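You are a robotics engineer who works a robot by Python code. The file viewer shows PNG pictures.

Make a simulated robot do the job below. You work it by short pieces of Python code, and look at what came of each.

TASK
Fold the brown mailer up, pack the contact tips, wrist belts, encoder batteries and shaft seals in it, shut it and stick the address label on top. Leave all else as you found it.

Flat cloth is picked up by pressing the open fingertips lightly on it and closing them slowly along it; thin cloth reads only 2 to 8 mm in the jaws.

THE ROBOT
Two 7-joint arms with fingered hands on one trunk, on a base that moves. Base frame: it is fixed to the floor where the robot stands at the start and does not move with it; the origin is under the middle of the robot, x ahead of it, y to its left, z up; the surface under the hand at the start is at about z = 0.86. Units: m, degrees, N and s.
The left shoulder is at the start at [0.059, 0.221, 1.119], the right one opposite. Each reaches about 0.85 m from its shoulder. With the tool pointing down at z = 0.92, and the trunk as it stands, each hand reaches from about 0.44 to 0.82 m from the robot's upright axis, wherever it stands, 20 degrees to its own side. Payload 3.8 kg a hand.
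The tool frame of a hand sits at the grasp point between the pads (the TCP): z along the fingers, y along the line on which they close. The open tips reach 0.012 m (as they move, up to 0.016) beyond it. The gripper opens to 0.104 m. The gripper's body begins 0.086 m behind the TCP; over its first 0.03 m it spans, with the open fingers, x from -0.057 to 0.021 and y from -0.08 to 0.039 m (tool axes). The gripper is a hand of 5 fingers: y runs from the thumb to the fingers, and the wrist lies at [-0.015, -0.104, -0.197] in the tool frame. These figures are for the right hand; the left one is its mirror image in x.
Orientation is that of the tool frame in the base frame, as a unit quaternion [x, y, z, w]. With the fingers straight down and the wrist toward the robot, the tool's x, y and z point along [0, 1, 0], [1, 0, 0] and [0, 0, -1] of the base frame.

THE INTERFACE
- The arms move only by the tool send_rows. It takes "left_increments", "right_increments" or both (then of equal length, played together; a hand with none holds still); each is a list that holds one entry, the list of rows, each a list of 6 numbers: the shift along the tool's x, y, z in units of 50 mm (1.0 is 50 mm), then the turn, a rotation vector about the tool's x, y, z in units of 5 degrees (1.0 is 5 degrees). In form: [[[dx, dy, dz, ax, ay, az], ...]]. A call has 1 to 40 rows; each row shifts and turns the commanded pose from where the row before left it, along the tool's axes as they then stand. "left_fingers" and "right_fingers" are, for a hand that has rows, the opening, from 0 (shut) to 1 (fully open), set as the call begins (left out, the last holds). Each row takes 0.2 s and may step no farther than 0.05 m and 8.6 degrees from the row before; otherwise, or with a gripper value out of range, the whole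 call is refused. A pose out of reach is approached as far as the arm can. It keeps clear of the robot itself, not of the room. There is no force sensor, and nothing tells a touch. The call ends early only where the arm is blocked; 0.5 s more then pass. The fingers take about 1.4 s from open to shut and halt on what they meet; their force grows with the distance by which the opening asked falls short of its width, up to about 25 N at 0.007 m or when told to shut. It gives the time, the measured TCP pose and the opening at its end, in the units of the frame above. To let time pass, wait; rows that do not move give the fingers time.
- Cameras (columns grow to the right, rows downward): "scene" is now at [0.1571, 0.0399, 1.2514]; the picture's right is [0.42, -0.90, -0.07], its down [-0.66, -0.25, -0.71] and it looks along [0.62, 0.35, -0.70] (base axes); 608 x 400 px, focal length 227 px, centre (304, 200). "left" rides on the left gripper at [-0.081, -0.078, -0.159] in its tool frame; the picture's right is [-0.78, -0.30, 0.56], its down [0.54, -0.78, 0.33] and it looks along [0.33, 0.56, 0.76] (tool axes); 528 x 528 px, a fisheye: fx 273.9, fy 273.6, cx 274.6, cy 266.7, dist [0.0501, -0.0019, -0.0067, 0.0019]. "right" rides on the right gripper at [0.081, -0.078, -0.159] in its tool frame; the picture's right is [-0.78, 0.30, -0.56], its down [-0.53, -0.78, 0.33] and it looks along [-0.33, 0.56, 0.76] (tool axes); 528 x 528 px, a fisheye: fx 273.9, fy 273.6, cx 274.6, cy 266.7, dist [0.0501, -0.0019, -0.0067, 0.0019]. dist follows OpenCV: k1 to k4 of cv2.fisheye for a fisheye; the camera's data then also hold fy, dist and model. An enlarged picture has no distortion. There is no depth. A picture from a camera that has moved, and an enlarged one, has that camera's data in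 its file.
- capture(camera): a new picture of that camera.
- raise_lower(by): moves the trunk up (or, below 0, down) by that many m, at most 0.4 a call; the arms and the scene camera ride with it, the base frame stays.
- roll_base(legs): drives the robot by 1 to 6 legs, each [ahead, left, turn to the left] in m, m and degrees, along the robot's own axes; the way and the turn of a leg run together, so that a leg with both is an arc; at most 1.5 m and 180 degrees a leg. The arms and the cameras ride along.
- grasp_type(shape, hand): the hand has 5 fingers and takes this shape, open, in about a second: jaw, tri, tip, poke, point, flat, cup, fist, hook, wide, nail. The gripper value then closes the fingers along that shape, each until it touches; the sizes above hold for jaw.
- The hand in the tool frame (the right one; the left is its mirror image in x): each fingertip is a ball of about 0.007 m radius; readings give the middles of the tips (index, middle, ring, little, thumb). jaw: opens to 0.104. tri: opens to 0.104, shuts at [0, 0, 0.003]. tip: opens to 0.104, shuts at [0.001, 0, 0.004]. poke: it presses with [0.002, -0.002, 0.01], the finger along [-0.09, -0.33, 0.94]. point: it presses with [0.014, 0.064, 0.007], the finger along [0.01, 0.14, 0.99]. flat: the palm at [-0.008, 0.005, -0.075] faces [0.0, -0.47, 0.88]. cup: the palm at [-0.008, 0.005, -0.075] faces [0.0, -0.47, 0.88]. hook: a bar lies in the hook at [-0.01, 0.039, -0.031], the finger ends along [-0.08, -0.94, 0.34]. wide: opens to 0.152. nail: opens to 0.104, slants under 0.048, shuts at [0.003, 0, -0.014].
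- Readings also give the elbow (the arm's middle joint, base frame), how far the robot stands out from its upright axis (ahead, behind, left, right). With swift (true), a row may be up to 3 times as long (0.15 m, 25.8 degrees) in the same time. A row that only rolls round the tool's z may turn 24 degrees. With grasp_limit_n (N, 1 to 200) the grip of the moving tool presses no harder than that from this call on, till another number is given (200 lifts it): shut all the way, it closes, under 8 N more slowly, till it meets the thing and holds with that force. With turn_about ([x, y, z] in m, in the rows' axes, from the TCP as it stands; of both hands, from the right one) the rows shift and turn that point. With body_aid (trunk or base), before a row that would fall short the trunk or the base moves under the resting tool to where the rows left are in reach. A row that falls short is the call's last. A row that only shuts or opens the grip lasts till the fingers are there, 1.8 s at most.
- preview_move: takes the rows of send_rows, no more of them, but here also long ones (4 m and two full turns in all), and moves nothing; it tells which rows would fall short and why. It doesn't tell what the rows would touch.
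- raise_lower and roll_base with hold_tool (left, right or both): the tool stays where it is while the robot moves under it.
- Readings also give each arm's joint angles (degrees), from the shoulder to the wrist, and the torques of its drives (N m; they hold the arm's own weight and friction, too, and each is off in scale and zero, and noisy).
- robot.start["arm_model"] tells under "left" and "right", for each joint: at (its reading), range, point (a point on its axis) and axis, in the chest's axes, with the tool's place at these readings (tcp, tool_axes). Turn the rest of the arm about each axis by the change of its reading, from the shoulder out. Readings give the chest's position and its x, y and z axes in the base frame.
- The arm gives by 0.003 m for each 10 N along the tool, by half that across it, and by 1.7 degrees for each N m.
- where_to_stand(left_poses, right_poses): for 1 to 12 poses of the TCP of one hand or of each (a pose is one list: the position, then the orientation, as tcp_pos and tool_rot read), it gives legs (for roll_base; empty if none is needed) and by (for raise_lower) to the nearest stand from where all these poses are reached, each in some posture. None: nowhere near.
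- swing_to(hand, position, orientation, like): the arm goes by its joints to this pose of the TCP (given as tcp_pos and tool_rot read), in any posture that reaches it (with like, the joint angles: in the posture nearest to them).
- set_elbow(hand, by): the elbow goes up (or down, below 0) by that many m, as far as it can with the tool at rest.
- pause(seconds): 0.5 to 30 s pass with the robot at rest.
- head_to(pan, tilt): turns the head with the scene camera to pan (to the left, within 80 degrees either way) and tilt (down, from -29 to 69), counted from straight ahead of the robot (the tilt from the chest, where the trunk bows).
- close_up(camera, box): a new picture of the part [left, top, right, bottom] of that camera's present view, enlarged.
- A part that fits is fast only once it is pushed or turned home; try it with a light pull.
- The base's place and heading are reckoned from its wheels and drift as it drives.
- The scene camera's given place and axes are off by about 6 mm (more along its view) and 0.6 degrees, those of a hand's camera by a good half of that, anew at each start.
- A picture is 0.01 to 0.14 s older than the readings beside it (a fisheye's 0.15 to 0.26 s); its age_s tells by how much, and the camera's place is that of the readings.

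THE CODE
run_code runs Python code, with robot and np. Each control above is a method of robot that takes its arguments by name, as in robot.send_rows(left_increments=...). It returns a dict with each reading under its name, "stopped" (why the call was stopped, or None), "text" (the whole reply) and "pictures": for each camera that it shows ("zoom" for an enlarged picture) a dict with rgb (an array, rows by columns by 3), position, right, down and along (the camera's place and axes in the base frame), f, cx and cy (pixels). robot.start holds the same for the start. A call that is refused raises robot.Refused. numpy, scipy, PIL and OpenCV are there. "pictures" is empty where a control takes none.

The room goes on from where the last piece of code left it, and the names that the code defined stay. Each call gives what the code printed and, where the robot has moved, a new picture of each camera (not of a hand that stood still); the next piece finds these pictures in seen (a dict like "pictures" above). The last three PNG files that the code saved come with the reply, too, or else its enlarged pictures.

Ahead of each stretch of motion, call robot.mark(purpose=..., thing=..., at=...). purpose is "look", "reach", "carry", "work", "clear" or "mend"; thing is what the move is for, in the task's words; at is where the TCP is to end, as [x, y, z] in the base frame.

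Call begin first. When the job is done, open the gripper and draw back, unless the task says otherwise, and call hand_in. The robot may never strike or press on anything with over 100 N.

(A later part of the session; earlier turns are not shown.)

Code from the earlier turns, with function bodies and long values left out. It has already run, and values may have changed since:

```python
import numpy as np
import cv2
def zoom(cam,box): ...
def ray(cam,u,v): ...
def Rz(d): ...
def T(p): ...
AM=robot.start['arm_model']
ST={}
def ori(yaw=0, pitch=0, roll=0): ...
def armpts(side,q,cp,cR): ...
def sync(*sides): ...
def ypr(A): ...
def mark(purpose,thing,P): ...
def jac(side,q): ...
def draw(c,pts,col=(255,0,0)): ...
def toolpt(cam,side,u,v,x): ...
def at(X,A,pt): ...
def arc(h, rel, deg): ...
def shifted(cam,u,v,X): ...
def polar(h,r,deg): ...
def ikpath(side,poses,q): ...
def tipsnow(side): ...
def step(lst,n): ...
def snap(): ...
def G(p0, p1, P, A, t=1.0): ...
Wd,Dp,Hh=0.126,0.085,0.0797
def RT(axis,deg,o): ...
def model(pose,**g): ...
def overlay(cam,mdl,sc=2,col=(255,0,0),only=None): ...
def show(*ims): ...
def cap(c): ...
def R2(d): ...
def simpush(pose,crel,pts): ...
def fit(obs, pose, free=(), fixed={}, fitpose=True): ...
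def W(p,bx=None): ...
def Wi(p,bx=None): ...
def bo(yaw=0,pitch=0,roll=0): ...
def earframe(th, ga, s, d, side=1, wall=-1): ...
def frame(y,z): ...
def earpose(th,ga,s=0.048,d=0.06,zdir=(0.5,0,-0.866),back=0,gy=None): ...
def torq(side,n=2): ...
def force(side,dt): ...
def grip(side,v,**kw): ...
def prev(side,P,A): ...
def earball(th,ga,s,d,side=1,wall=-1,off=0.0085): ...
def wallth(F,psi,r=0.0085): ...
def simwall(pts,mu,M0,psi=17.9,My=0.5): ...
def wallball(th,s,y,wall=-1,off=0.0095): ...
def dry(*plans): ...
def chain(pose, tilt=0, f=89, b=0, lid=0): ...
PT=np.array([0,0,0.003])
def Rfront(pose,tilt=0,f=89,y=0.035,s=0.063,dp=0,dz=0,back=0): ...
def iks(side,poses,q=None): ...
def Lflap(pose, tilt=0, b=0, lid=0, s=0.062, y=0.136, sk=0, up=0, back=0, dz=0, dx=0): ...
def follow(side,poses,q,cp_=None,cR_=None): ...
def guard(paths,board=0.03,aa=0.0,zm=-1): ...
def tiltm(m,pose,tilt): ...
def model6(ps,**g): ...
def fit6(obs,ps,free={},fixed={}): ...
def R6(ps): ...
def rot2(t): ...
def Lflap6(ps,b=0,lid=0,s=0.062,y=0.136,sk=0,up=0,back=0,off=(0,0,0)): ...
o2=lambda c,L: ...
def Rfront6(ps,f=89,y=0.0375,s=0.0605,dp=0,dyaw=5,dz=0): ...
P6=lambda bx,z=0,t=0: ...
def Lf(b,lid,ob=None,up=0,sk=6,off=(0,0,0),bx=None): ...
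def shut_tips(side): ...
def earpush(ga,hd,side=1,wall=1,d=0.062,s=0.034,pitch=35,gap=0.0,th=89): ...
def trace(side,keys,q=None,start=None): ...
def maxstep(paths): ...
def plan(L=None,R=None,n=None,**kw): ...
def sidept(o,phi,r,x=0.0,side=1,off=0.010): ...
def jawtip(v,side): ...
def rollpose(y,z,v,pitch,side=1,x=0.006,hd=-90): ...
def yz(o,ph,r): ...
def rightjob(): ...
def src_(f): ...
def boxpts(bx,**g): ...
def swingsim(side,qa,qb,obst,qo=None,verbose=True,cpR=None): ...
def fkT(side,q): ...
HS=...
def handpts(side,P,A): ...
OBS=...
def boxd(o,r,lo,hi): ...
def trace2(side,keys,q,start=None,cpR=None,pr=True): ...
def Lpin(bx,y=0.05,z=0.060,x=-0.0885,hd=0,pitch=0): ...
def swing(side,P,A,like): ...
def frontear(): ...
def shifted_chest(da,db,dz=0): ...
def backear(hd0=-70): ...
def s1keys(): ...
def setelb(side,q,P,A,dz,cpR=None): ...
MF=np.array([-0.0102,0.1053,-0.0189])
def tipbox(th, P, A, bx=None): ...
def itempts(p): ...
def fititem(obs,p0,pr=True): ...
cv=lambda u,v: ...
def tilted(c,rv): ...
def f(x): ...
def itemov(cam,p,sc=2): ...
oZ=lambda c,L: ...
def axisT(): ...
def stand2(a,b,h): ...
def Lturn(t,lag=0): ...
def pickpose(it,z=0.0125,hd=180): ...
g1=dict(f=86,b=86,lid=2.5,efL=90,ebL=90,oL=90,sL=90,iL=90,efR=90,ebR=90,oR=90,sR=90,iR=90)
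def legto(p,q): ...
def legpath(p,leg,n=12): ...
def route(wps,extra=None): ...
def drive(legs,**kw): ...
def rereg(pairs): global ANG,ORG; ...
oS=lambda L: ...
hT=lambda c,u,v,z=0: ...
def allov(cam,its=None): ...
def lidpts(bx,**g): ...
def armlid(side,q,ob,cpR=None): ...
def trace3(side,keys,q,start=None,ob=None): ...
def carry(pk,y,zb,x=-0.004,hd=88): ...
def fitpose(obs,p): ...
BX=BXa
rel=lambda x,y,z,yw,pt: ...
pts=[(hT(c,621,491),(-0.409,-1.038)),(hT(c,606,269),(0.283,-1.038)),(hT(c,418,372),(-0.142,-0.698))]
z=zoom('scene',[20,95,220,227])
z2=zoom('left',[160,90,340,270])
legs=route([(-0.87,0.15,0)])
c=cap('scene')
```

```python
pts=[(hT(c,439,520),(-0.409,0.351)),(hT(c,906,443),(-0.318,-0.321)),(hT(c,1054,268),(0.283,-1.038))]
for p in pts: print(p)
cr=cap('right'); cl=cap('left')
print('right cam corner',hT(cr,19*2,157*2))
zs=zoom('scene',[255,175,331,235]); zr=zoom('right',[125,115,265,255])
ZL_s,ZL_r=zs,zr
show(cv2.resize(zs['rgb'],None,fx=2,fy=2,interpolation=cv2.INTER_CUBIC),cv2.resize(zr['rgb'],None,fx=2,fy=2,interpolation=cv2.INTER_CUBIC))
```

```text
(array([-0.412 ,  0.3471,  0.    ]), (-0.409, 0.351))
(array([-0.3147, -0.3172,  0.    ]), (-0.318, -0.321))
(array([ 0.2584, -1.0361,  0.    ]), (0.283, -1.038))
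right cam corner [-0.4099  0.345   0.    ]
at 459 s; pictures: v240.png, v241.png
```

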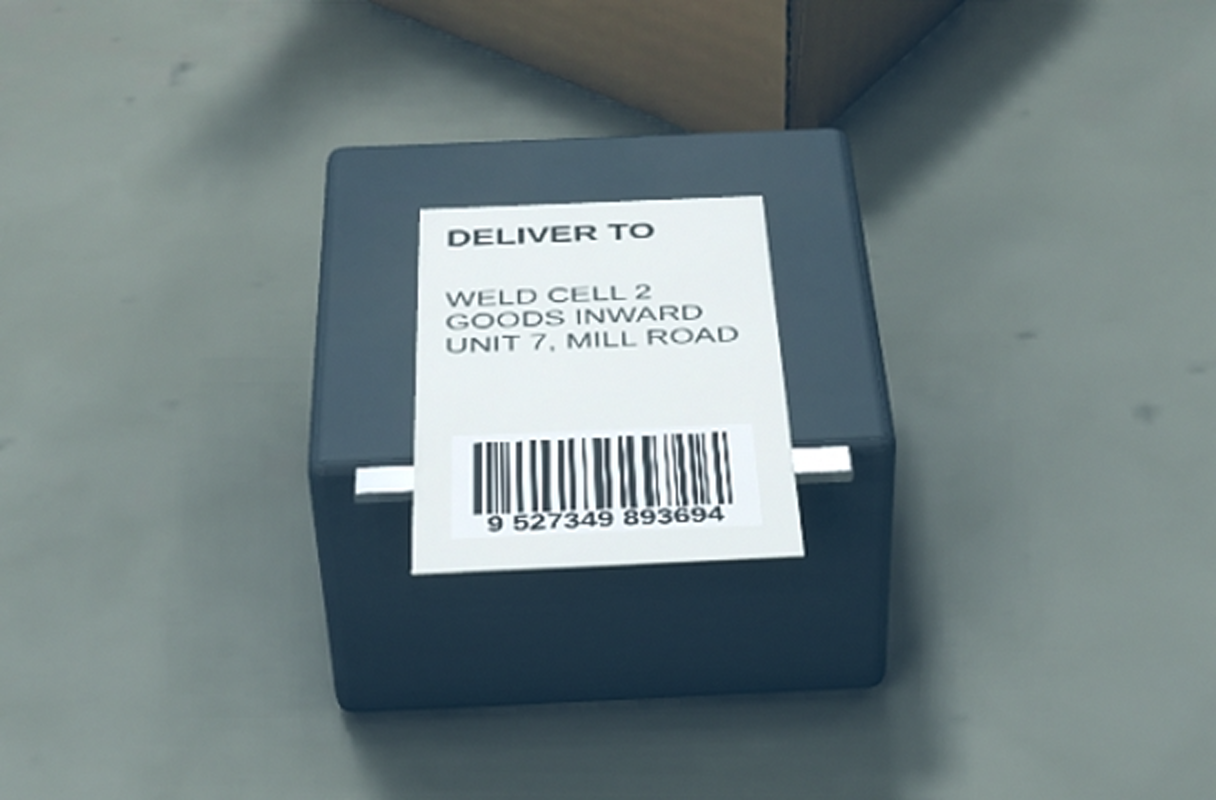

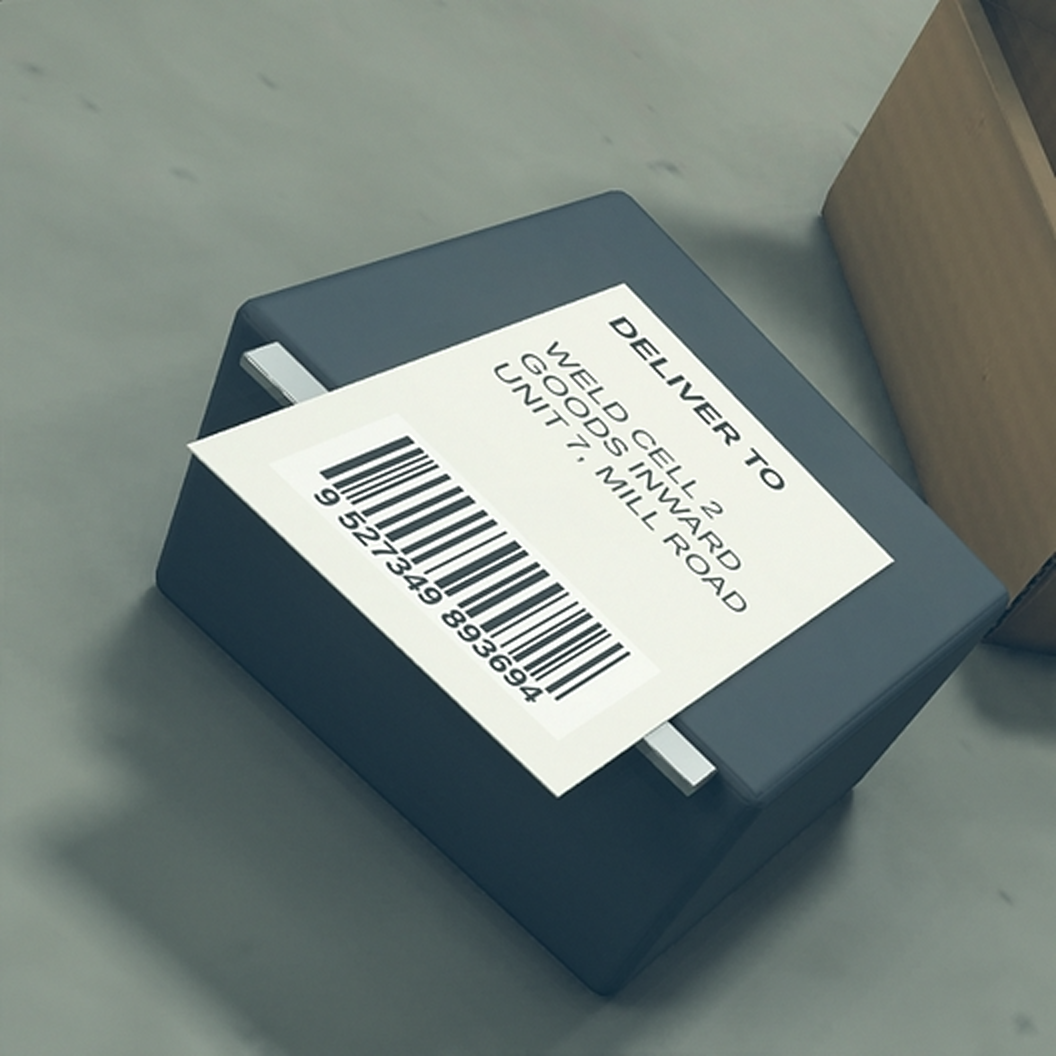

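```python
def tri2(obs):
    A_=np.zeros((3,3)); b_=np.zeros(3)
    for cam,u,v in obs:
        d=ray(cam,u/2,v/2); d=d/np.linalg.norm(d); M=np.eye(3)-np.outer(d,d); A_+=M; b_+=M@np.array(cam['position'])
    X=np.linalg.solve(A_,b_); res=[]
    for cam,u,v in obs:
        d=ray(cam,u/2,v/2); d=d/np.linalg.norm(d); e=X-cam['position']; res.append(np.linalg.norm(e-d*(e@d))*1000)
    return T(X),np.round(res,1)
P_={'NL':((412,574),(187,443)),'NR':((804,555),(558,797)),'FR':((762,196),(894,561)),'FL':((420,209),(625,284)),'barNL':((355,494),(242,355)),'barNR':((852,473),(702,781)),'barFR':((849,447),(717,768)),'footL':((342,711),(156,585)),'footR':((884,684),(603,996))}
LB={}
for k,(s_,r_) in P_.items():
    X,res=tri2([(zs,*s_),(zr,*r_)]); LB[k]=X; print(k,np.round(X,4),res,'right@.075',hT(zr,*r_,0.075 if 'foot' not in k else 0))
print(np.linalg.norm(LB['NL']-LB['NR']),np.linalg.norm(LB['NL']-LB['FL']),np.linalg.norm(LB['NR']-LB['FR']))
```

```text
NL [-0.3359  0.1976  0.0675] [2.2 2.2] right@.075 [-0.3398  0.1943  0.075 ]
NR [-0.328   0.1201  0.0597] [1.6 1.6] right@.075 [-0.3397  0.1168  0.075 ]
FR [-0.2163  0.1203  0.0663] [3.6 3.6] right@.075 [-0.2228  0.1178  0.075 ]
FL [-0.2209  0.1976  0.0693] [3.5 3.5] right@.075 [-0.223   0.1951  0.075 ]
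barNL [-0.3118  0.2096  0.0667] [2.2 2.2] right@.075 [-0.317   0.2053  0.075 ]
barNR [-0.2988  0.1078  0.0565] [3.3 3.3] right@.075 [-0.313   0.1049  0.075 ]
barFR [-0.294   0.108   0.0583] [2.4 2.4] right@.075 [-0.3079  0.1052  0.075 ]
footL [-0.2996  0.2193 -0.011 ] [1.9 1.9] right@.075 [-0.3059  0.2147  0.    ]
footR [-0.2908  0.098  -0.0197] [1.5 1.5] right@.075 [-0.3046  0.0964  0.    ]
0.07833915708675453 0.11510546478254134 0.11188898464872765
at 459 s; pictures: none, as the robot has not moved
```

```python
print(HS); print(AM['right']['range']); print(Dp,Wd,Hh)
print(np.round(np.array([Wi(x) for x in model(BX,**g1)['lid']]),4))
zb=zoom('scene',[220,60,400,190]); zbr=zoom('right',[215,5,405,210])
show(overlay(zb,model(BX,**g1),only=['lid','t','dL','dR','f','b','oL','oR']),overlay(zbr,model(BX,**g1),only=['lid','t','dL','dR','f','b','oL','oR']))
```

```text
[([0, 0, 0], 0.016), ([0.01, 0.028, -0.02], 0.012), ([-0.01, 0.028, -0.02], 0.012), ([-0.03, 0.028, -0.025], 0.012), ([-0.047, 0.026, -0.035], 0.012), ([0.01, 0.028, -0.06], 0.014), ([-0.015, 0.028, -0.06], 0.014), ([-0.044, 0.025, -0.07], 0.014), ([0, -0.025, -0.025], 0.012), ([0.003, -0.04, -0.055], 0.018), ([0, -0.04, -0.09], 0.024)]
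[[-66.0, 170.0], [-23.0, 147.0], [-147.0, 147.0], [2.0, 144.0], [-164.0, 164.0], [-115.0, 115.0], [-172.0, 172.0]]
0.085 0.126 0.0797
[[ 0.0906 -0.1183  0.0825]
 [ 0.0906  0.1183  0.0825]
 [ 0.0949  0.1183  0.2489]
 [ 0.0949 -0.1183  0.2489]]
at 459 s; pictures: v242.png, v243.png
```

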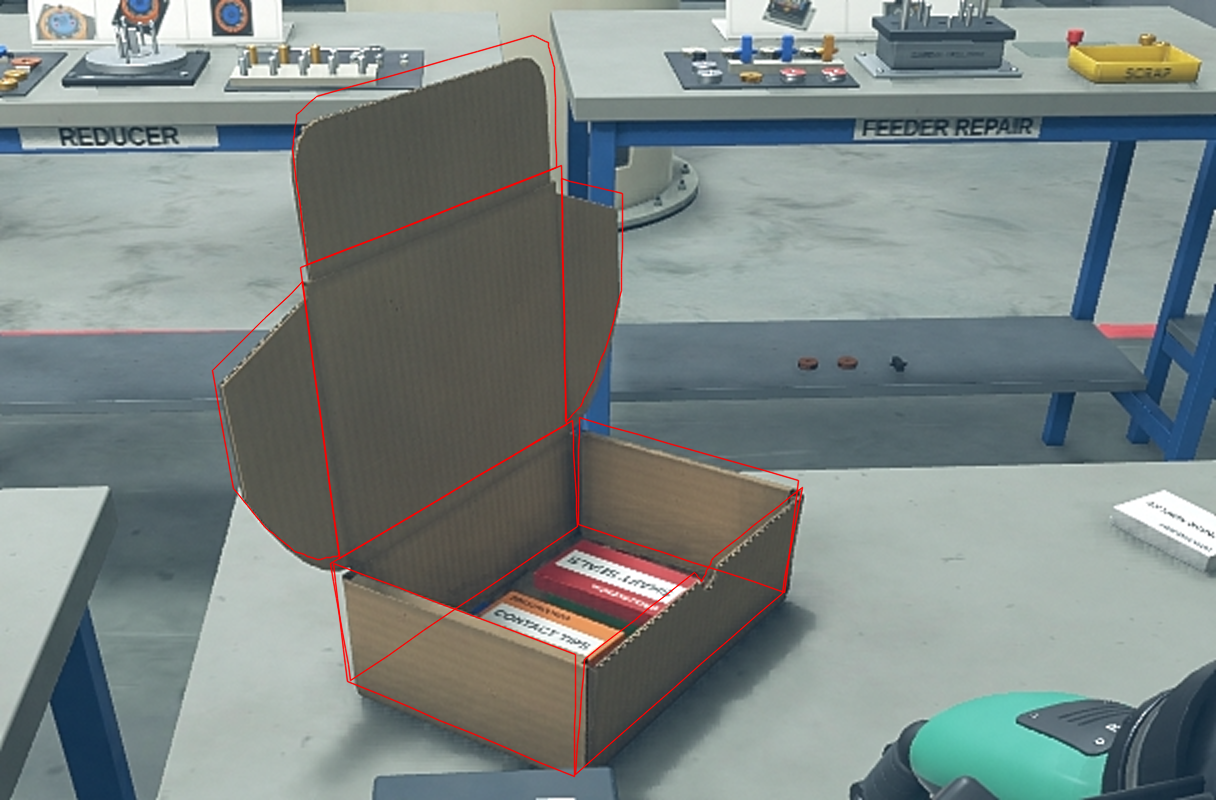

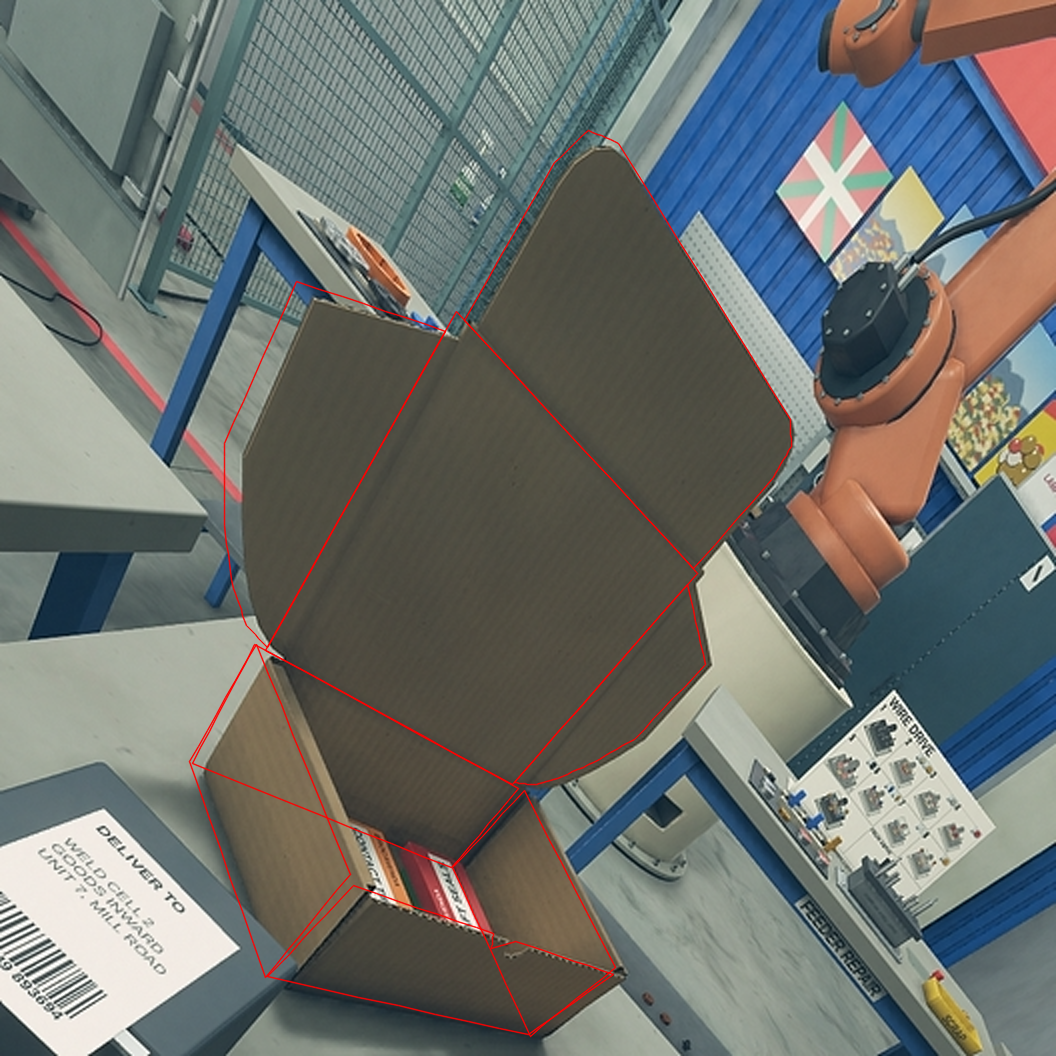

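```python
gb={k:v for k,v in g1.items() if k not in('lid',)}
ps,g=fit(o2(zbr,[('dL',5,314,297),('dL',4,243,456),('dR',5,711,663),('lid',3,703,573),('f',2,370,890),('f',6,626,978),('base',0,532,1033)]),BX,{'lid':2.5},fixed=gb)
BX=ps
def lidframe(lam,th0=88.5):
    t=np.radians(th0+lam); return np.array([0.0906,0,0.0825]),np.array([np.cos(t),0,np.sin(t)]),np.array([-np.sin(t),0,np.cos(t)])
def flapframe(lam,ga,s,d,side):
    H,es,nw=lidframe(lam); g=np.radians(ga); ey=np.array([0,side,0.])
    ed=np.cos(g)*ey+np.sin(g)*nw; n=np.cos(g)*nw-np.sin(g)*ey
    return H+ey*0.1183+s*es+d*ed-0.0015*n,n,es,ed
def lamof(ga,s=0.078,d=0.058): return np.degrees(0.188*min(1,max(ga,0)/22)/d*s*np.cos(np.radians(ga))/0.74)
def flappush(ga,hd,side=1,s=0.078,d=0.058,pitch=25,gap=0.0,lam=None):
    lam=lamof(ga,s,d) if lam is None else lam
    X,n,es,ed=flapframe(lam,ga,s,d,side); A=bo(hd*side,pitch,0); n=Rz(BX[2])@n
    tp=shut_tips('left' if side>0 else 'right')@A.T
    return (W(X)-n*((tp@n).max()+0.0085+gap)-A@PT+n*(A@PT@n),A)
def pinchpose(y,z=0.060,hd=0,pitch=0,bx=None):
    bx=bx or BX; return (W([-0.0885,y,z],bx),ori(bx[2]+hd,pitch,0))
def flapclear(side,P,A,lam,ga):
    h,hr=handpts(side,P,A); h=h[1:]; hr=hr[1:]
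    ob=lidpts(BX,**dict(g1,lid=2.5+lam,**{'dL' if side=='left' else 'dR':ga}))
    return (np.linalg.norm(h[:,None]-ob[None],axis=2).min(1)-hr).min()
OBS.pop('green',None)
cpR=stand2(-0.665,0.15,0)
qR=np.array(ST['right_joint angles']); qL=np.array(ST['left_joint angles'])
stR=(np.array([-0.205,-0.02,0.15]),ori(12,8)); stL=(np.array([-0.185,0.54,0.15]),ori(0,8))
qR1=trace2('right',[pinchpose(0.04,0.135),pinchpose(0.04)],qR,start=stR,cpR=cpR)
for pitch in(25,):
  keys=[flappush(0,-100,gap=0.025,d=0.11,pitch=pitch),flappush(0,-100,gap=0.015,pitch=pitch)]+[flappush(ga,hd,pitch=pitch) for ga,hd in((0,-100),(22,-100),(45,-98),(70,-92),(90,-85),(115,-72),(140,-58))]
  qL1=trace2('left',keys,qL,start=stL,cpR=cpR)
  print([round(flapclear('left',*flappush(ga,hd,pitch=pitch),lamof(ga),ga),3) for ga,hd in((0,-100),(22,-100),(45,-98),(70,-92),(90,-85),(115,-72),(140,-58))])
ol,rl,_=armpts('left',qL1,*cpR); orr,rr,_=armpts('right',qR1,*cpR)
print('aa',(np.linalg.norm(ol[:,None]-orr[None],axis=2)-rl[:,None]-rr[None]).min())
```

```text
pose [ 0.0427  0.0971 52.2187] {'f': 86.0, 'b': 86.0, 'efL': 90.0, 'ebL': 90.0, 'oL': 90.0, 'sL': 90.0, 'iL': 90.0, 'efR': 90.0, 'ebR': 90.0, 'oR': 90.0, 'sR': 90.0, 'iR': 90.0, 'lid': 0.7} res mm [0.4 0.4 2.2 1.6 0.2 3.7 3.9]
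[-0.088  0.04   0.135] [81, 33, -71, 72, 86, -62, -18] elb [-0.37 -0.21  0.3 ] {'printer': 0.114, 'yellow': 0.156, 'brd': 0.118, 'table': 0.17, '-err': -0.0}
[-0.088  0.04   0.06 ] [75, 32, -73, 70, 85, -55, -21] elb [-0.38 -0.21  0.27] {'printer': 0.128, 'yellow': 0.183, 'brd': 0.112, 'table': 0.095, '-err': -0.0}
[0.138 0.23  0.162] [61, 57, -52, 89, 103, -42, -35] elb [-0.47  0.6   0.26] {'printer': 0.201, 'yellow': 0.487, 'brd': 0.594, 'table': 0.188, '-err': -0.0}
[0.128 0.178 0.162] [66, 48, -55, 81, 98, -42, -33] elb [-0.43  0.57  0.26] {'printer': 0.202, 'yellow': 0.465, 'brd': 0.564, 'table': 0.186, '-err': -0.0}
[0.113 0.178 0.163] [66, 48, -56, 84, 96, -41, -29] elb [-0.44  0.57  0.26] {'printer': 0.197, 'yellow': 0.452, 'brd': 0.55, 'table': 0.186, '-err': -0.0}
[0.065 0.181 0.159] [65, 51, -59, 95, 87, -37, -17] elb [-0.44  0.58  0.26] {'printer': 0.158, 'yellow': 0.408, 'brd': 0.509, 'table': 0.182, '-err': -0.0}
[0.047 0.174 0.156] [65, 50, -61, 98, 78, -36, -7] elb [-0.44  0.58  0.26] {'printer': 0.144, 'yellow': 0.39, 'brd': 0.491, 'table': 0.179, '-err': -0.0}
[0.035 0.156 0.159] [66, 47, -62, 99, 62, -37, 11] elb [-0.43  0.56  0.25] {'printer': 0.14, 'yellow': 0.375, 'brd': 0.473, 'table': 0.18, '-err': -0.0}
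[0.035 0.135 0.165] [66, 42, -61, 99, 48, -42, 25] elb [-0.42  0.54  0.25] {'printer': 0.142, 'yellow': 0.373, 'brd': 0.444, 'table': 0.183, '-err': -0.0}
[0.045 0.109 0.172] [67, 34, -60, 95, 31, -52, 41] elb [-0.4   0.51  0.24] {'printer': 0.154, 'yellow': 0.351, 'brd': 0.4, 'table': 0.19, '-err': -0.0}
[0.064 0.086 0.174] [68, 26, -60, 88, 18, -62, 53] elb [-0.38  0.47  0.24] {'printer': 0.172, 'yellow': 0.333, 'brd': 0.365, 'table': 0.195, '-err': -0.0}
[np.float64(-0.002), np.float64(0.002), np.float64(-0.005), np.float64(-0.01), np.float64(-0.009), np.float64(-0.01), np.float64(-0.006)]
aa 0.04744990877687719
at 459 s; pictures: none, as the robot has not moved
```

```python
BX0=BX
FL=((0,-100),(22,-100),(45,-98),(70,-92),(90,-85),(115,-72),(140,-58))
print('right drags')
for bx in [(0.01,0.14,20),(0.0,0.17,0),(-0.01,0.19,-20),(-0.01,0.19,-35)]:
    q=trace2('right',[pinchpose(0.04,bx=bx)],qR1,start=pinchpose(0.04),cpR=cpR)
    m_=model(bx,**g1)['base']; print('   corners',np.round(m_[:,:2],2).tolist())
for bx in [(-0.01,0.19,-25),(-0.01,0.19,-38)]:
  BX=bx; print('box',bx)
  qLh=trace2('left',[pinchpose(-0.04,0.13),pinchpose(-0.04)],qL,start=stL,cpR=cpR)
  for pitch in(35,):
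    keys=[flappush(0,-95,-1,gap=0.025,d=0.11,pitch=pitch),flappush(0,-95,-1,gap=0.015,pitch=pitch)]+[flappush(ga,max(hd,-95),-1,pitch=pitch) for ga,hd in FL]
    q=trace2('right',keys,qR1,start=pinchpose(0.04,0.16),cpR=cpR)
  ol,rl,_=armpts('left',qLh,*cpR); orr,rr,_=armpts('right',q,*cpR)
  print('aa',(np.linalg.norm(ol[:,None]-orr[None],axis=2)-rl[:,None]-rr[None]).min())
BX=BX0
```

```text
right drags
[-0.04   0.133  0.06 ] [76, 25, -81, 87, 47, -63, 47] elb [-0.37 -0.17  0.26] {'printer': 0.073, 'yellow': 0.177, 'brd': 0.128, 'table': 0.095, '-err': -0.0}
   corners [[-0.03, -0.01], [-0.11, 0.23], [0.05, 0.29], [0.13, 0.05]]
[0.009 0.173 0.06 ] [77, 10, -82, 78, 38, -77, 70] elb [-0.35 -0.09  0.26] {'printer': 0.071, 'yellow': 0.173, 'brd': 0.132, 'table': 0.095, '-err': -0.0}
   corners [[-0.08, 0.04], [-0.08, 0.3], [0.08, 0.3], [0.08, 0.04]]
[0.052 0.195 0.06 ] [79, -9, -82, 55, 35, -85, 85] elb [-0.36 -0.    0.27] {'printer': 0.087, 'yellow': 0.177, 'brd': 0.133, 'table': 0.095, '-err': -0.0}
   corners [[-0.13, 0.1], [-0.05, 0.34], [0.11, 0.28], [0.03, 0.04]]
[0.077 0.189 0.06 ] [84, -22, -90, 31, 44, -83, 93] elb [-0.37  0.06  0.3 ] {'printer': 0.103, 'yellow': 0.179, 'brd': 0.133, 'table': 0.094, '-err': -0.012}
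   corners [[-0.15, 0.14], [-0.01, 0.34], [0.13, 0.24], [-0.01, 0.04]]
box (-0.01, 0.19, -25)
[-0.088 -0.04   0.13 ] [70, 33, -63, 99, 51, -74, 33] elb [-0.39  0.51  0.25] {'printer': 0.098, 'yellow': 0.323, 'brd': 0.383, 'table': 0.165, '-err': -0.0}
[-0.088 -0.04   0.06 ] [64, 33, -66, 96, 46, -66, 34] elb [-0.4   0.51  0.22] {'printer': 0.056, 'yellow': 0.294, 'brd': 0.382, 'table': 0.095, '-err': -0.0}
[ 0.137 -0.23   0.162] [85, 21, -51, 7, 126, -83, -94] elb [-0.35 -0.16  0.31] {'printer': 0.155, 'yellow': 0.205, 'brd': 0.003, 'table': 0.177, '-err': -0.004}
[ 0.127 -0.178  0.162] [84, 16, -50, 7, 125, -79, -92] elb [-0.34 -0.13  0.31] {'printer': 0.263, 'yellow': 0.207, 'brd': 0.012, 'table': 0.177, '-err': -0.004}
[ 0.112 -0.178  0.162] [76, 26, -50, 31, 125, -72, -83] elb [-0.36 -0.18  0.28] {'printer': 0.251, 'yellow': 0.19, 'brd': 0.023, 'table': 0.177, '-err': -0.001}
[ 0.065 -0.181  0.159] [65, 38, -49, 60, 126, -62, -73] elb [-0.41 -0.24  0.24] {'printer': 0.206, 'yellow': 0.175, 'brd': 0.013, 'table': 0.173, '-err': -0.0}
[ 0.047 -0.174  0.155] [63, 40, -50, 66, 125, -59, -71] elb [-0.42 -0.24  0.24] {'printer': 0.188, 'yellow': 0.174, 'brd': 0.018, 'table': 0.167, '-err': -0.0}
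[ 0.035 -0.156  0.158] [62, 41, -51, 73, 123, -52, -65] elb [-0.42 -0.25  0.23] {'printer': 0.178, 'yellow': 0.174, 'brd': 0.029, 'table': 0.165, '-err': -0.0}
[ 0.035 -0.135  0.164] [63, 43, -55, 79, 117, -41, -55] elb [-0.42 -0.25  0.24] {'printer': 0.179, 'yellow': 0.175, 'brd': 0.049, 'table': 0.165, '-err': -0.0}
[ 0.045 -0.109  0.172] [70, 44, -67, 86, 96, -24, -25] elb [-0.42 -0.26  0.26] {'printer': 0.167, 'yellow': 0.182, 'brd': 0.071, 'table': 0.172, '-err': -0.0}
[ 0.064 -0.086  0.174] [70, 39, -67, 87, 48, -25, 24] elb [-0.4  -0.24  0.25] {'printer': 0.156, 'yellow': 0.184, 'brd': 0.1, 'table': 0.184, '-err': -0.0}
aa 0.034151886734473516
box (-0.01, 0.19, -38)
[-0.088 -0.04   0.13 ] [70, 37, -61, 96, 63, -68, 14] elb [-0.4   0.52  0.26] {'printer': 0.101, 'yellow': 0.337, 'brd': 0.43, 'table': 0.165, '-err': -0.0}
[-0.088 -0.04   0.06 ] [64, 37, -64, 94, 58, -61, 14] elb [-0.41  0.52  0.23] {'printer': 0.064, 'yellow': 0.319, 'brd': 0.429, 'table': 0.095, '-err': -0.0}
[ 0.137 -0.23   0.162] [63, 56, -57, 75, 135, -47, -70] elb [-0.46 -0.3   0.26] {'printer': 0.146, 'yellow': 0.187, 'brd': -0.033, 'table': 0.177, '-err': -0.0}
[ 0.127 -0.178  0.162] [67, 49, -60, 72, 131, -44, -66] elb [-0.44 -0.28  0.26] {'printer': 0.227, 'yellow': 0.188, 'brd': -0.025, 'table': 0.177, '-err': -0.0}
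[ 0.112 -0.178  0.162] [66, 51, -60, 77, 130, -41, -64] elb [-0.44 -0.28  0.26] {'printer': 0.213, 'yellow': 0.19, 'brd': 0.005, 'table': 0.177, '-err': -0.0}
[ 0.065 -0.181  0.159] [64, 57, -63, 90, 128, -33, -58] elb [-0.47 -0.3   0.26] {'printer': 0.168, 'yellow': 0.18, 'brd': 0.02, 'table': 0.173, '-err': -0.0}
[ 0.047 -0.174  0.155] [64, 57, -65, 93, 126, -30, -56] elb [-0.47 -0.3   0.26] {'printer': 0.152, 'yellow': 0.174, 'brd': 0.047, 'table': 0.17, '-err': -0.0}
[ 0.035 -0.156  0.158] [69, 56, -71, 96, 118, -23, -45] elb [-0.46 -0.3   0.27] {'printer': 0.146, 'yellow': 0.175, 'brd': 0.065, 'table': 0.171, '-err': -0.0}
[ 0.035 -0.135  0.164] [82, 56, -87, 99, 95, -12, -14] elb [-0.45 -0.3   0.31] {'printer': 0.148, 'yellow': 0.18, 'brd': 0.086, 'table': 0.175, '-err': -0.0}
[ 0.045 -0.109  0.172] [70, 49, -72, 102, 39, -26, 38] elb [-0.43 -0.28  0.27] {'printer': 0.15, 'yellow': 0.192, 'brd': 0.111, 'table': 0.181, '-err': -0.0}
[ 0.064 -0.086  0.174] [65, 40, -64, 99, 18, -42, 53] elb [-0.41 -0.24  0.24] {'printer': 0.148, 'yellow': 0.173, 'brd': 0.134, 'table': 0.166, '-err': -0.0}
aa 0.03414384676889588
at 459 s; pictures: none, as the robot has not moved
```

```python
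HT=[([0.009,0.015,-0.02],0.009),([0.010,0.028,-0.045],0.011),([0.010,0.028,-0.07],0.013),([0.010,0.012,-0.095],0.014),
    ([-0.009,0.015,-0.02],0.009),([-0.011,0.028,-0.045],0.011),([-0.011,0.028,-0.07],0.013),
    ([-0.03,0.03,-0.045],0.012),([-0.046,0.025,-0.055],0.012),([-0.03,0.005,-0.025],0.01),([-0.045,0.005,-0.035],0.01),
    ([0,-0.02,-0.022],0.011),([0.003,-0.035,-0.05],0.017),([0,-0.04,-0.09],0.024),
    ([-0.015,-0.01,-0.09],0.035),([-0.015,-0.045,-0.125],0.042),([-0.015,-0.104,-0.197],0.05),([0.081,-0.078,-0.159],0.035)]
def tript(side,P,A):
    sg=1 if side=='right' else -1
    return np.array([P+A@(np.array(p)*[sg,1,1]) for p,r in HT]),np.array([r for p,r in HT])
from matplotlib.path import Path as MPath
def polyd(o,X):
    # distance from points to planar polygon
    c=X.mean(0); u,s_,vt=np.linalg.svd(X-c); n=vt[2]; E=vt[:2]
    h=(o-c)@n; p2=(o-c)@E.T; x2=(X-c)@E.T; ins=MPath(x2).contains_points(p2); dm=np.full(len(o),9.)
    for i in range(len(X)):
        a,b=X[i],X[(i+1)%len(X)]; t=np.clip((o-a)@(b-a)/((b-a)@(b-a)),0,1); dm=np.minimum(dm,np.linalg.norm(o-a-t[:,None]*(b-a),axis=1))
    return np.where(ins,np.abs(h),dm)
def panelclear(o,r,names=('lid','t','dL','dR'),bx=None,**g):
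    m_=model(bx or BX,**dict(g1,**g)); return min((polyd(o,m_[n])-r).min() for n in names)
def flappush(ga,hd,side=1,s=0.078,d=0.058,pitch=35,roll=0,gap=0.0,lam=None):
    # hd, roll given for the left hand; mirrored for the right
    lam=lamof(ga,s,d) if lam is None else lam
    X,n,es,ed=flapframe(lam,ga,s,d,side); A=bo(hd*side,pitch,roll*side); n=Rz(BX[2])@n
    tp=shut_tips('left' if side>0 else 'right')@A.T; i=np.argmax(tp@n)
    w=np.exp((tp@n-(tp@n).max())/0.002); w/=w.sum(); cp_=w@tp; cp_=cp_+n*((tp@n).max()-cp_@n)
    return (W(X)-n*(0.0085+gap)-cp_,A)
BX=(-0.01,0.18,-25)
for ga in(0,22,45,70,90,115,140):
    out=[]
    for hd,pitch,roll in[(-45,10,-20),(-60,10,-20),(-60,20,-15),(-70,20,-10),(-70,35,0),(-45,25,-20),(-40,35,-10),(-55,30,-10)]:
        P,A=flappush(ga,hd,-1,pitch=pitch,roll=roll); out.append(round(panelclear(*tript('right',P,A),lid=2.5+lamof(ga),dR=ga)*1000))
    print(ga,out)
BX=BX0
```

```text
Traceback (most recent call last):
  File "code232", line 9, in <module>
    from matplotlib.path import Path as MPath
ModuleNotFoundError: No module named 'matplotlib'
at 459 s; pictures: none, as the robot has not moved
```

```python
def polyd(o,X):
    c=X.mean(0); u,s_,vt=np.linalg.svd(X-c); n=vt[2]; E=vt[:2]
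    h=(o-c)@n; p2=(o-c)@E.T; x2=((X-c)@E.T).astype(np.float32)
    ins=np.array([cv2.pointPolygonTest(x2*1000,(float(p[0]*1000),float(p[1]*1000)),False)>0 for p in p2]); dm=np.full(len(o),9.)
    for i in range(len(X)):
        a,b=X[i],X[(i+1)%len(X)]; t=np.clip((o-a)@(b-a)/((b-a)@(b-a)),0,1); dm=np.minimum(dm,np.linalg.norm(o-a-t[:,None]*(b-a),axis=1))
    return np.where(ins,np.abs(h),dm)
def panelclear(o,r,names=('lid','t','dL','dR'),bx=None,**g):
    m_=model(bx or BX,**dict(g1,**g)); return min((polyd(o,m_[n])-r).min() for n in names)
def flappush(ga,hd,side=1,s=0.078,d=0.058,pitch=35,roll=0,gap=0.0,lam=None):
    # hd, roll given for the left hand; mirrored for the right
    lam=lamof(ga,s,d) if lam is None else lam
    X,n,es,ed=flapframe(lam,ga,s,d,side); A=bo(hd*side,pitch,roll*side); n=Rz(BX[2])@n
    tp=shut_tips('left' if side>0 else 'right')@A.T
    w=np.exp((tp@n-(tp@n).max())/0.002); w/=w.sum(); cp_=w@tp; cp_=cp_+n*((tp@n).max()-cp_@n)
    return (W(X)-n*(0.0085+gap)-cp_,A)
BX=(-0.01,0.18,-25)
cands=[(-45,10,-20),(-60,10,-20),(-60,20,-15),(-70,20,-10),(-70,35,0),(-45,25,-20),(-40,35,-10),(-55,30,-10),(-95,35,0)]
print(cands)
for ga in(0,22,45,70,90,115,140):
    out=[]
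    for hd,pitch,roll in cands:
        P,A=flappush(ga,hd,-1,pitch=pitch,roll=roll); out.append(round(panelclear(*tript('right',P,A),lid=2.5+lamof(ga),dR=ga)*1000))
    print(ga,out)
BX=BX0
print([round(panelclear(*tript('left',*flappush(ga,hd,1,pitch=38)),lid=2.5+lamof(ga),dL=ga)*1000) for ga,hd in FL])
```

```text
[(-45, 10, -20), (-60, 10, -20), (-60, 20, -15), (-70, 20, -10), (-70, 35, 0), (-45, 25, -20), (-40, 35, -10), (-55, 30, -10), (-95, 35, 0)]
0 [-4, 5, 5, 5, -6, -2, -1, 2, -3]
22 [11, 16, 14, 12, 8, 8, 4, 11, 10]
45 [13, 11, 11, 8, 7, 14, 9, 10, 9]
70 [7, 4, 6, 2, 6, 10, 8, 7, 7]
90 [1, -5, 1, -3, 6, 8, 8, 6, 4]
115 [-5, -10, -1, -8, 8, 7, 10, 7, -2]
140 [-11, -10, -9, -12, 6, 3, 12, 4, -9]
[-1, 11, 10, 8, 8, 9, 13]
at 459 s; pictures: none, as the robot has not moved
```

```python
FR=((0,-62,15,-18),(22,-60,17,-18),(45,-55,20,-16),(70,-50,25,-15),(90,-45,28,-14),(115,-42,33,-11),(143,-40,35,-10))
def frkey(i,**kw):
    ga,hd,p,ro=FR[i]; return flappush(ga,hd,-1,pitch=p,roll=ro,**kw)
def tuckframe(lam,tau):
    H,es,nw=lidframe(lam); t=np.radians(tau); K=H+0.1665*es
    return K,np.cos(t)*es+np.sin(t)*nw,np.cos(t)*nw-np.sin(t)*es
TH=np.array([0,-0.06,0.002])
def thumbkey(lam,tau,d,pitch,y=-0.03,hd=0,gap=0):
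    K,et,nt=tuckframe(lam,tau); return at(W(K+d*et-(0.010+gap)*nt+[0,y,0]),bo(hd,pitch,0),TH)
def backing(lam,s=0.143,y=-0.02,hd=25,pitch=40,gap=0):
    H,es,nw=lidframe(lam); return at(W(H+s*es+(0.007+gap)*nw+[0,y,0]),bo(hd,pitch,0),MF)
def backstop(y=-0.05,z=0.05,gap=0,hd=80,pitch=42,roll=22):
    return at(W([0.085+0.0035+0.003+0.007+gap,y,z]),bo(hd,pitch,-roll*-1*-1*-1),[0.009,0.005,0.004])
for st in [(-0.665,0.15,0),(-0.665,0.22,0)]:
    cpR=stand2(*st); print('=== stand',st); BX=BX0
    sR=(stR[0]+[0,st[1]-0.15,0],stR[1]); sL=(stL[0]+[0,st[1]-0.15,0],stL[1])
    qR1=trace2('right',[pinchpose(0.04,0.135),pinchpose(0.04),pinchpose(0.04,bx=(0,0.16,10))],qR,start=sR,cpR=cpR,pr=False)
    qL1=trace2('left',[flappush(0,-100,gap=0.015,pitch=38,roll=-8)]+[flappush(ga,hd,pitch=38) for ga,hd in FL],qL,start=sL,cpR=cpR,pr=False)
    BX=(-0.025,0.19,-27)
    qLh=trace2('left',[pinchpose(-0.04,0.13),pinchpose(-0.04)],qL,start=sL,cpR=cpR,pr=False)
    print('D'); qD=trace2('right',[frkey(0,gap=0.025,d=0.11),frkey(0,gap=0.015)]+[frkey(i) for i in(0,2,4,6)],qR1,start=pinchpose(0.04,0.16),cpR=cpR)
    print('E right'); qB=trace2('right',[backing(20,gap=0.04),backing(20)],qD,start=frkey(6),cpR=cpR)
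    qS=trace2('right',[backing(20,gap=0.12),backstop(y=-0.2,z=0.12,gap=0.02),backstop()],qB,start=backing(20),cpR=cpR)
    print('E left'); qE=trace2('left',[thumbkey(0,0,0.11,22),thumbkey(0,0,0.066,22,gap=0.008),thumbkey(20,0,0.066,20),thumbkey(20,70,0.057,20),thumbkey(45,100,0.05,20),thumbkey(66,101,0.046,20),thumbkey(85,88,0.0,-5)],qLh,start=pinchpose(-0.04,0.2),cpR=cpR)
print(ypr(backstop()[1]),panelclear(*tript('right',*backstop()),names=('lid','t','dR','b','oR'),lid=27,t=95,dR=97))
BX=BX0
```

```text
=== stand (-0.665, 0.15, 0)
{'printer': 0.066, 'yellow': 0.156, 'brd': 0.112, 'table': 0.095, '-err': -0.0} [77, 18, -82, 85, 41, -71, 61]
{'printer': 0.124, 'yellow': 0.302, 'brd': 0.36, 'table': 0.106, '-err': -0.0} [48, 18, -42, 93, -7, -54, 46]
{'printer': 0.045, 'yellow': 0.3, 'brd': 0.391, 'table': 0.095, '-err': -0.0} [63, 36, -66, 100, 46, -66, 33]
D
[ 0.133 -0.232  0.161] [71, 46, -55, 67, 102, -55, -21] elb [-0.42 -0.27  0.27] {'printer': 0.146, 'yellow': 0.201, 'brd': 0.013, 'table': 0.182, '-err': -0.0}
[ 0.123 -0.18   0.161] [73, 40, -58, 65, 98, -53, -16] elb [-0.4  -0.24  0.27] {'printer': 0.243, 'yellow': 0.201, 'brd': 0.02, 'table': 0.183, '-err': -0.0}
[ 0.108 -0.18   0.162] [72, 43, -58, 71, 97, -52, -12] elb [-0.41 -0.25  0.27] {'printer': 0.229, 'yellow': 0.202, 'brd': 0.042, 'table': 0.183, '-err': -0.0}
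[ 0.045 -0.177  0.151] [67, 55, -63, 99, 74, -37, 20] elb [-0.46 -0.3   0.27] {'printer': 0.167, 'yellow': 0.194, 'brd': 0.054, 'table': 0.171, '-err': -0.0}
[ 0.037 -0.139  0.161] [61, 50, -60, 107, 34, -41, 56] elb [-0.45 -0.28  0.24] {'printer': 0.148, 'yellow': 0.192, 'brd': 0.105, 'table': 0.172, '-err': -0.0}
[ 0.066 -0.081  0.171] [61, 36, -59, 97, 13, -45, 63] elb [-0.41 -0.22  0.22] {'printer': 0.15, 'yellow': 0.153, 'brd': 0.133, 'table': 0.147, '-err': -0.0}
E right
[-0.066 -0.04   0.121] [51, 17, -70, 104, -24, -80, 75] elb [-0.41 -0.13  0.15] {'printer': 0.056, 'yellow': 0.103, 'brd': 0.133, 'table': 0.085, '-err': -0.0}
[-0.028 -0.04   0.134] [54, 18, -68, 100, -21, -76, 74] elb [-0.41 -0.14  0.17] {'printer': 0.063, 'yellow': 0.104, 'brd': 0.157, 'table': 0.088, '-err': -0.0}
[-0.142 -0.04   0.096] [46, 13, -77, 107, -32, -89, 77] elb [-0.43 -0.11  0.13] {'printer': 0.011, 'yellow': 0.1, 'brd': 0.163, 'table': 0.064, '-err': -0.0}
[ 0.125 -0.208  0.116] [86, 44, -107, 53, 15, 49, 92] elb [-0.41 -0.26  0.3 ] {'printer': 0.028, 'yellow': 0.114, 'brd': -0.019, 'table': 0.099, '-err': -0.0}
[ 0.105 -0.058  0.046] [74, 8, -105, 11, 18, 53, 91] elb [-0.36 -0.09  0.24] {'printer': 0.13, 'yellow': 0.097, 'brd': 0.011, 'table': 0.045, '-err': -0.002}
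E left
[ 0.163 -0.03   0.383] [106, -11, -54, 16, 61, -48, -3] elb [-0.36  0.29  0.42] {'printer': 0.206, 'yellow': 0.371, 'brd': 0.387, 'table': 0.253, '-err': -0.017}
[ 0.17  -0.03   0.339] [103, -10, -61, 16, 67, -44, -2] elb [-0.35  0.29  0.4 ] {'printer': 0.262, 'yellow': 0.451, 'brd': 0.369, 'table': 0.329, '-err': -0.017}
[ 0.082 -0.03   0.329] [95, 14, -66, 63, 60, -58, 21] elb [-0.34  0.41  0.36] {'printer': 0.263, 'yellow': 0.442, 'brd': 0.379, 'table': 0.297, '-err': -0.0}
[ 0.037 -0.03   0.274] [88, 26, -67, 82, 54, -57, 30] elb [-0.35  0.47  0.32] {'printer': 0.262, 'yellow': 0.399, 'brd': 0.386, 'table': 0.276, '-err': -0.0}
[-0.006 -0.03   0.191] [78, 35, -70, 96, 45, -53, 39] elb [-0.38  0.51  0.28] {'printer': 0.172, 'yellow': 0.35, 'brd': 0.383, 'table': 0.218, '-err': -0.0}
[-0.025 -0.03   0.135] [72, 38, -72, 100, 38, -49, 43] elb [-0.4   0.53  0.26] {'printer': 0.118, 'yellow': 0.325, 'brd': 0.386, 'table': 0.161, '-err': -0.0}
[-0.025 -0.03   0.1  ] [80, 25, -76, 78, 62, -66, 27] elb [-0.36  0.46  0.28] {'printer': 0.119, 'yellow': 0.313, 'brd': 0.361, 'table': 0.135, '-err': -0.0}
=== stand (-0.665, 0.22, 0)
{'printer': 0.066, 'yellow': 0.178, 'brd': 0.133, 'table': 0.095, '-err': -0.0} [75, 30, -80, 93, 43, -69, 57]
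{'printer': 0.126, 'yellow': 0.302, 'brd': 0.36, 'table': 0.11, '-err': -0.0} [49, 6, -44, 85, -15, -56, 47]
{'printer': 0.045, 'yellow': 0.3, 'brd': 0.391, 'table': 0.095, '-err': -0.0} [66, 24, -70, 94, 42, -69, 38]
D
[ 0.133 -0.232  0.161] [72, 48, -53, 57, 108, -61, -32] elb [-0.43 -0.21  0.28] {'printer': 0.146, 'yellow': 0.207, 'brd': 0.024, 'table': 0.182, '-err': -0.0}
[ 0.123 -0.18   0.161] [73, 44, -55, 58, 105, -58, -27] elb [-0.41 -0.19  0.28] {'printer': 0.243, 'yellow': 0.207, 'brd': 0.032, 'table': 0.183, '-err': -0.0}
[ 0.108 -0.18   0.162] [72, 47, -56, 65, 104, -56, -23] elb [-0.42 -0.2   0.28] {'printer': 0.229, 'yellow': 0.207, 'brd': 0.059, 'table': 0.183, '-err': -0.0}
[ 0.045 -0.177  0.151] [64, 62, -60, 95, 89, -36, 4] elb [-0.49 -0.25  0.28] {'printer': 0.167, 'yellow': 0.194, 'brd': 0.066, 'table': 0.171, '-err': -0.0}
[ 0.037 -0.139  0.161] [60, 60, -59, 106, 45, -33, 47] elb [-0.48 -0.24  0.26] {'printer': 0.148, 'yellow': 0.196, 'brd': 0.117, 'table': 0.172, '-err': -0.0}
[ 0.066 -0.081  0.171] [58, 45, -56, 99, 21, -39, 58] elb [-0.44 -0.2   0.23] {'printer': 0.15, 'yellow': 0.176, 'brd': 0.162, 'table': 0.158, '-err': -0.0}
E right
[-0.066 -0.04   0.121] [45, 28, -64, 113, -23, -75, 72] elb [-0.44 -0.12  0.15] {'printer': 0.056, 'yellow': 0.12, 'brd': 0.172, 'table': 0.083, '-err': -0.0}
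[-0.028 -0.04   0.134] [48, 29, -61, 109, -19, -71, 71] elb [-0.43 -0.12  0.16] {'printer': 0.063, 'yellow': 0.12, 'brd': 0.186, 'table': 0.085, '-err': -0.0}
[-0.142 -0.04   0.096] [40, 25, -70, 118, -33, -84, 75] elb [-0.46 -0.1   0.12] {'printer': 0.011, 'yellow': 0.12, 'brd': 0.191, 'table': 0.066, '-err': -0.0}
[ 0.125 -0.208  0.116] [83, 43, -105, 38, 12, 62, 94] elb [-0.4  -0.18  0.29] {'printer': 0.028, 'yellow': 0.114, 'brd': 0.003, 'table': 0.111, '-err': -0.0}
[ 0.105 -0.058  0.046] [75, 17, -103, 16, 16, 56, 91] elb [-0.36 -0.06  0.24] {'printer': 0.125, 'yellow': 0.1, 'brd': 0.035, 'table': 0.048, '-err': -0.007}
E left
[ 0.163 -0.03   0.383] [107, -18, -63, 11, 65, -41, 4] elb [-0.37  0.32  0.42] {'printer': 0.206, 'yellow': 0.371, 'brd': 0.387, 'table': 0.265, '-err': -0.027}
[ 0.17  -0.03   0.339] [104, -18, -67, 11, 68, -38, 4] elb [-0.37  0.32  0.4 ] {'printer': 0.273, 'yellow': 0.444, 'brd': 0.371, 'table': 0.33, '-err': -0.026}
[ 0.082 -0.03   0.329] [101, 4, -74, 52, 63, -53, 25] elb [-0.34  0.43  0.39] {'printer': 0.278, 'yellow': 0.442, 'brd': 0.376, 'table': 0.324, '-err': -0.013}
[ 0.037 -0.03   0.274] [96, 16, -78, 75, 55, -54, 39] elb [-0.34  0.49  0.36] {'printer': 0.262, 'yellow': 0.399, 'brd': 0.386, 'table': 0.301, '-err': -0.0}
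[-0.006 -0.03   0.191] [88, 25, -82, 90, 43, -52, 50] elb [-0.35  0.54  0.32] {'printer': 0.172, 'yellow': 0.35, 'brd': 0.383, 'table': 0.218, '-err': -0.0}
[-0.025 -0.03   0.135] [82, 28, -84, 94, 35, -49, 55] elb [-0.36  0.55  0.29] {'printer': 0.118, 'yellow': 0.325, 'brd': 0.386, 'table': 0.161, '-err': -0.0}
[-0.025 -0.03   0.1  ] [87, 14, -86, 70, 66, -62, 33] elb [-0.34  0.48  0.31] {'printer': 0.119, 'yellow': 0.313, 'brd': 0.361, 'table': 0.135, '-err': -0.0}
[53. 42. 22.] -0.008543807827281213
at 459 s; pictures: none, as the robot has not moved
```

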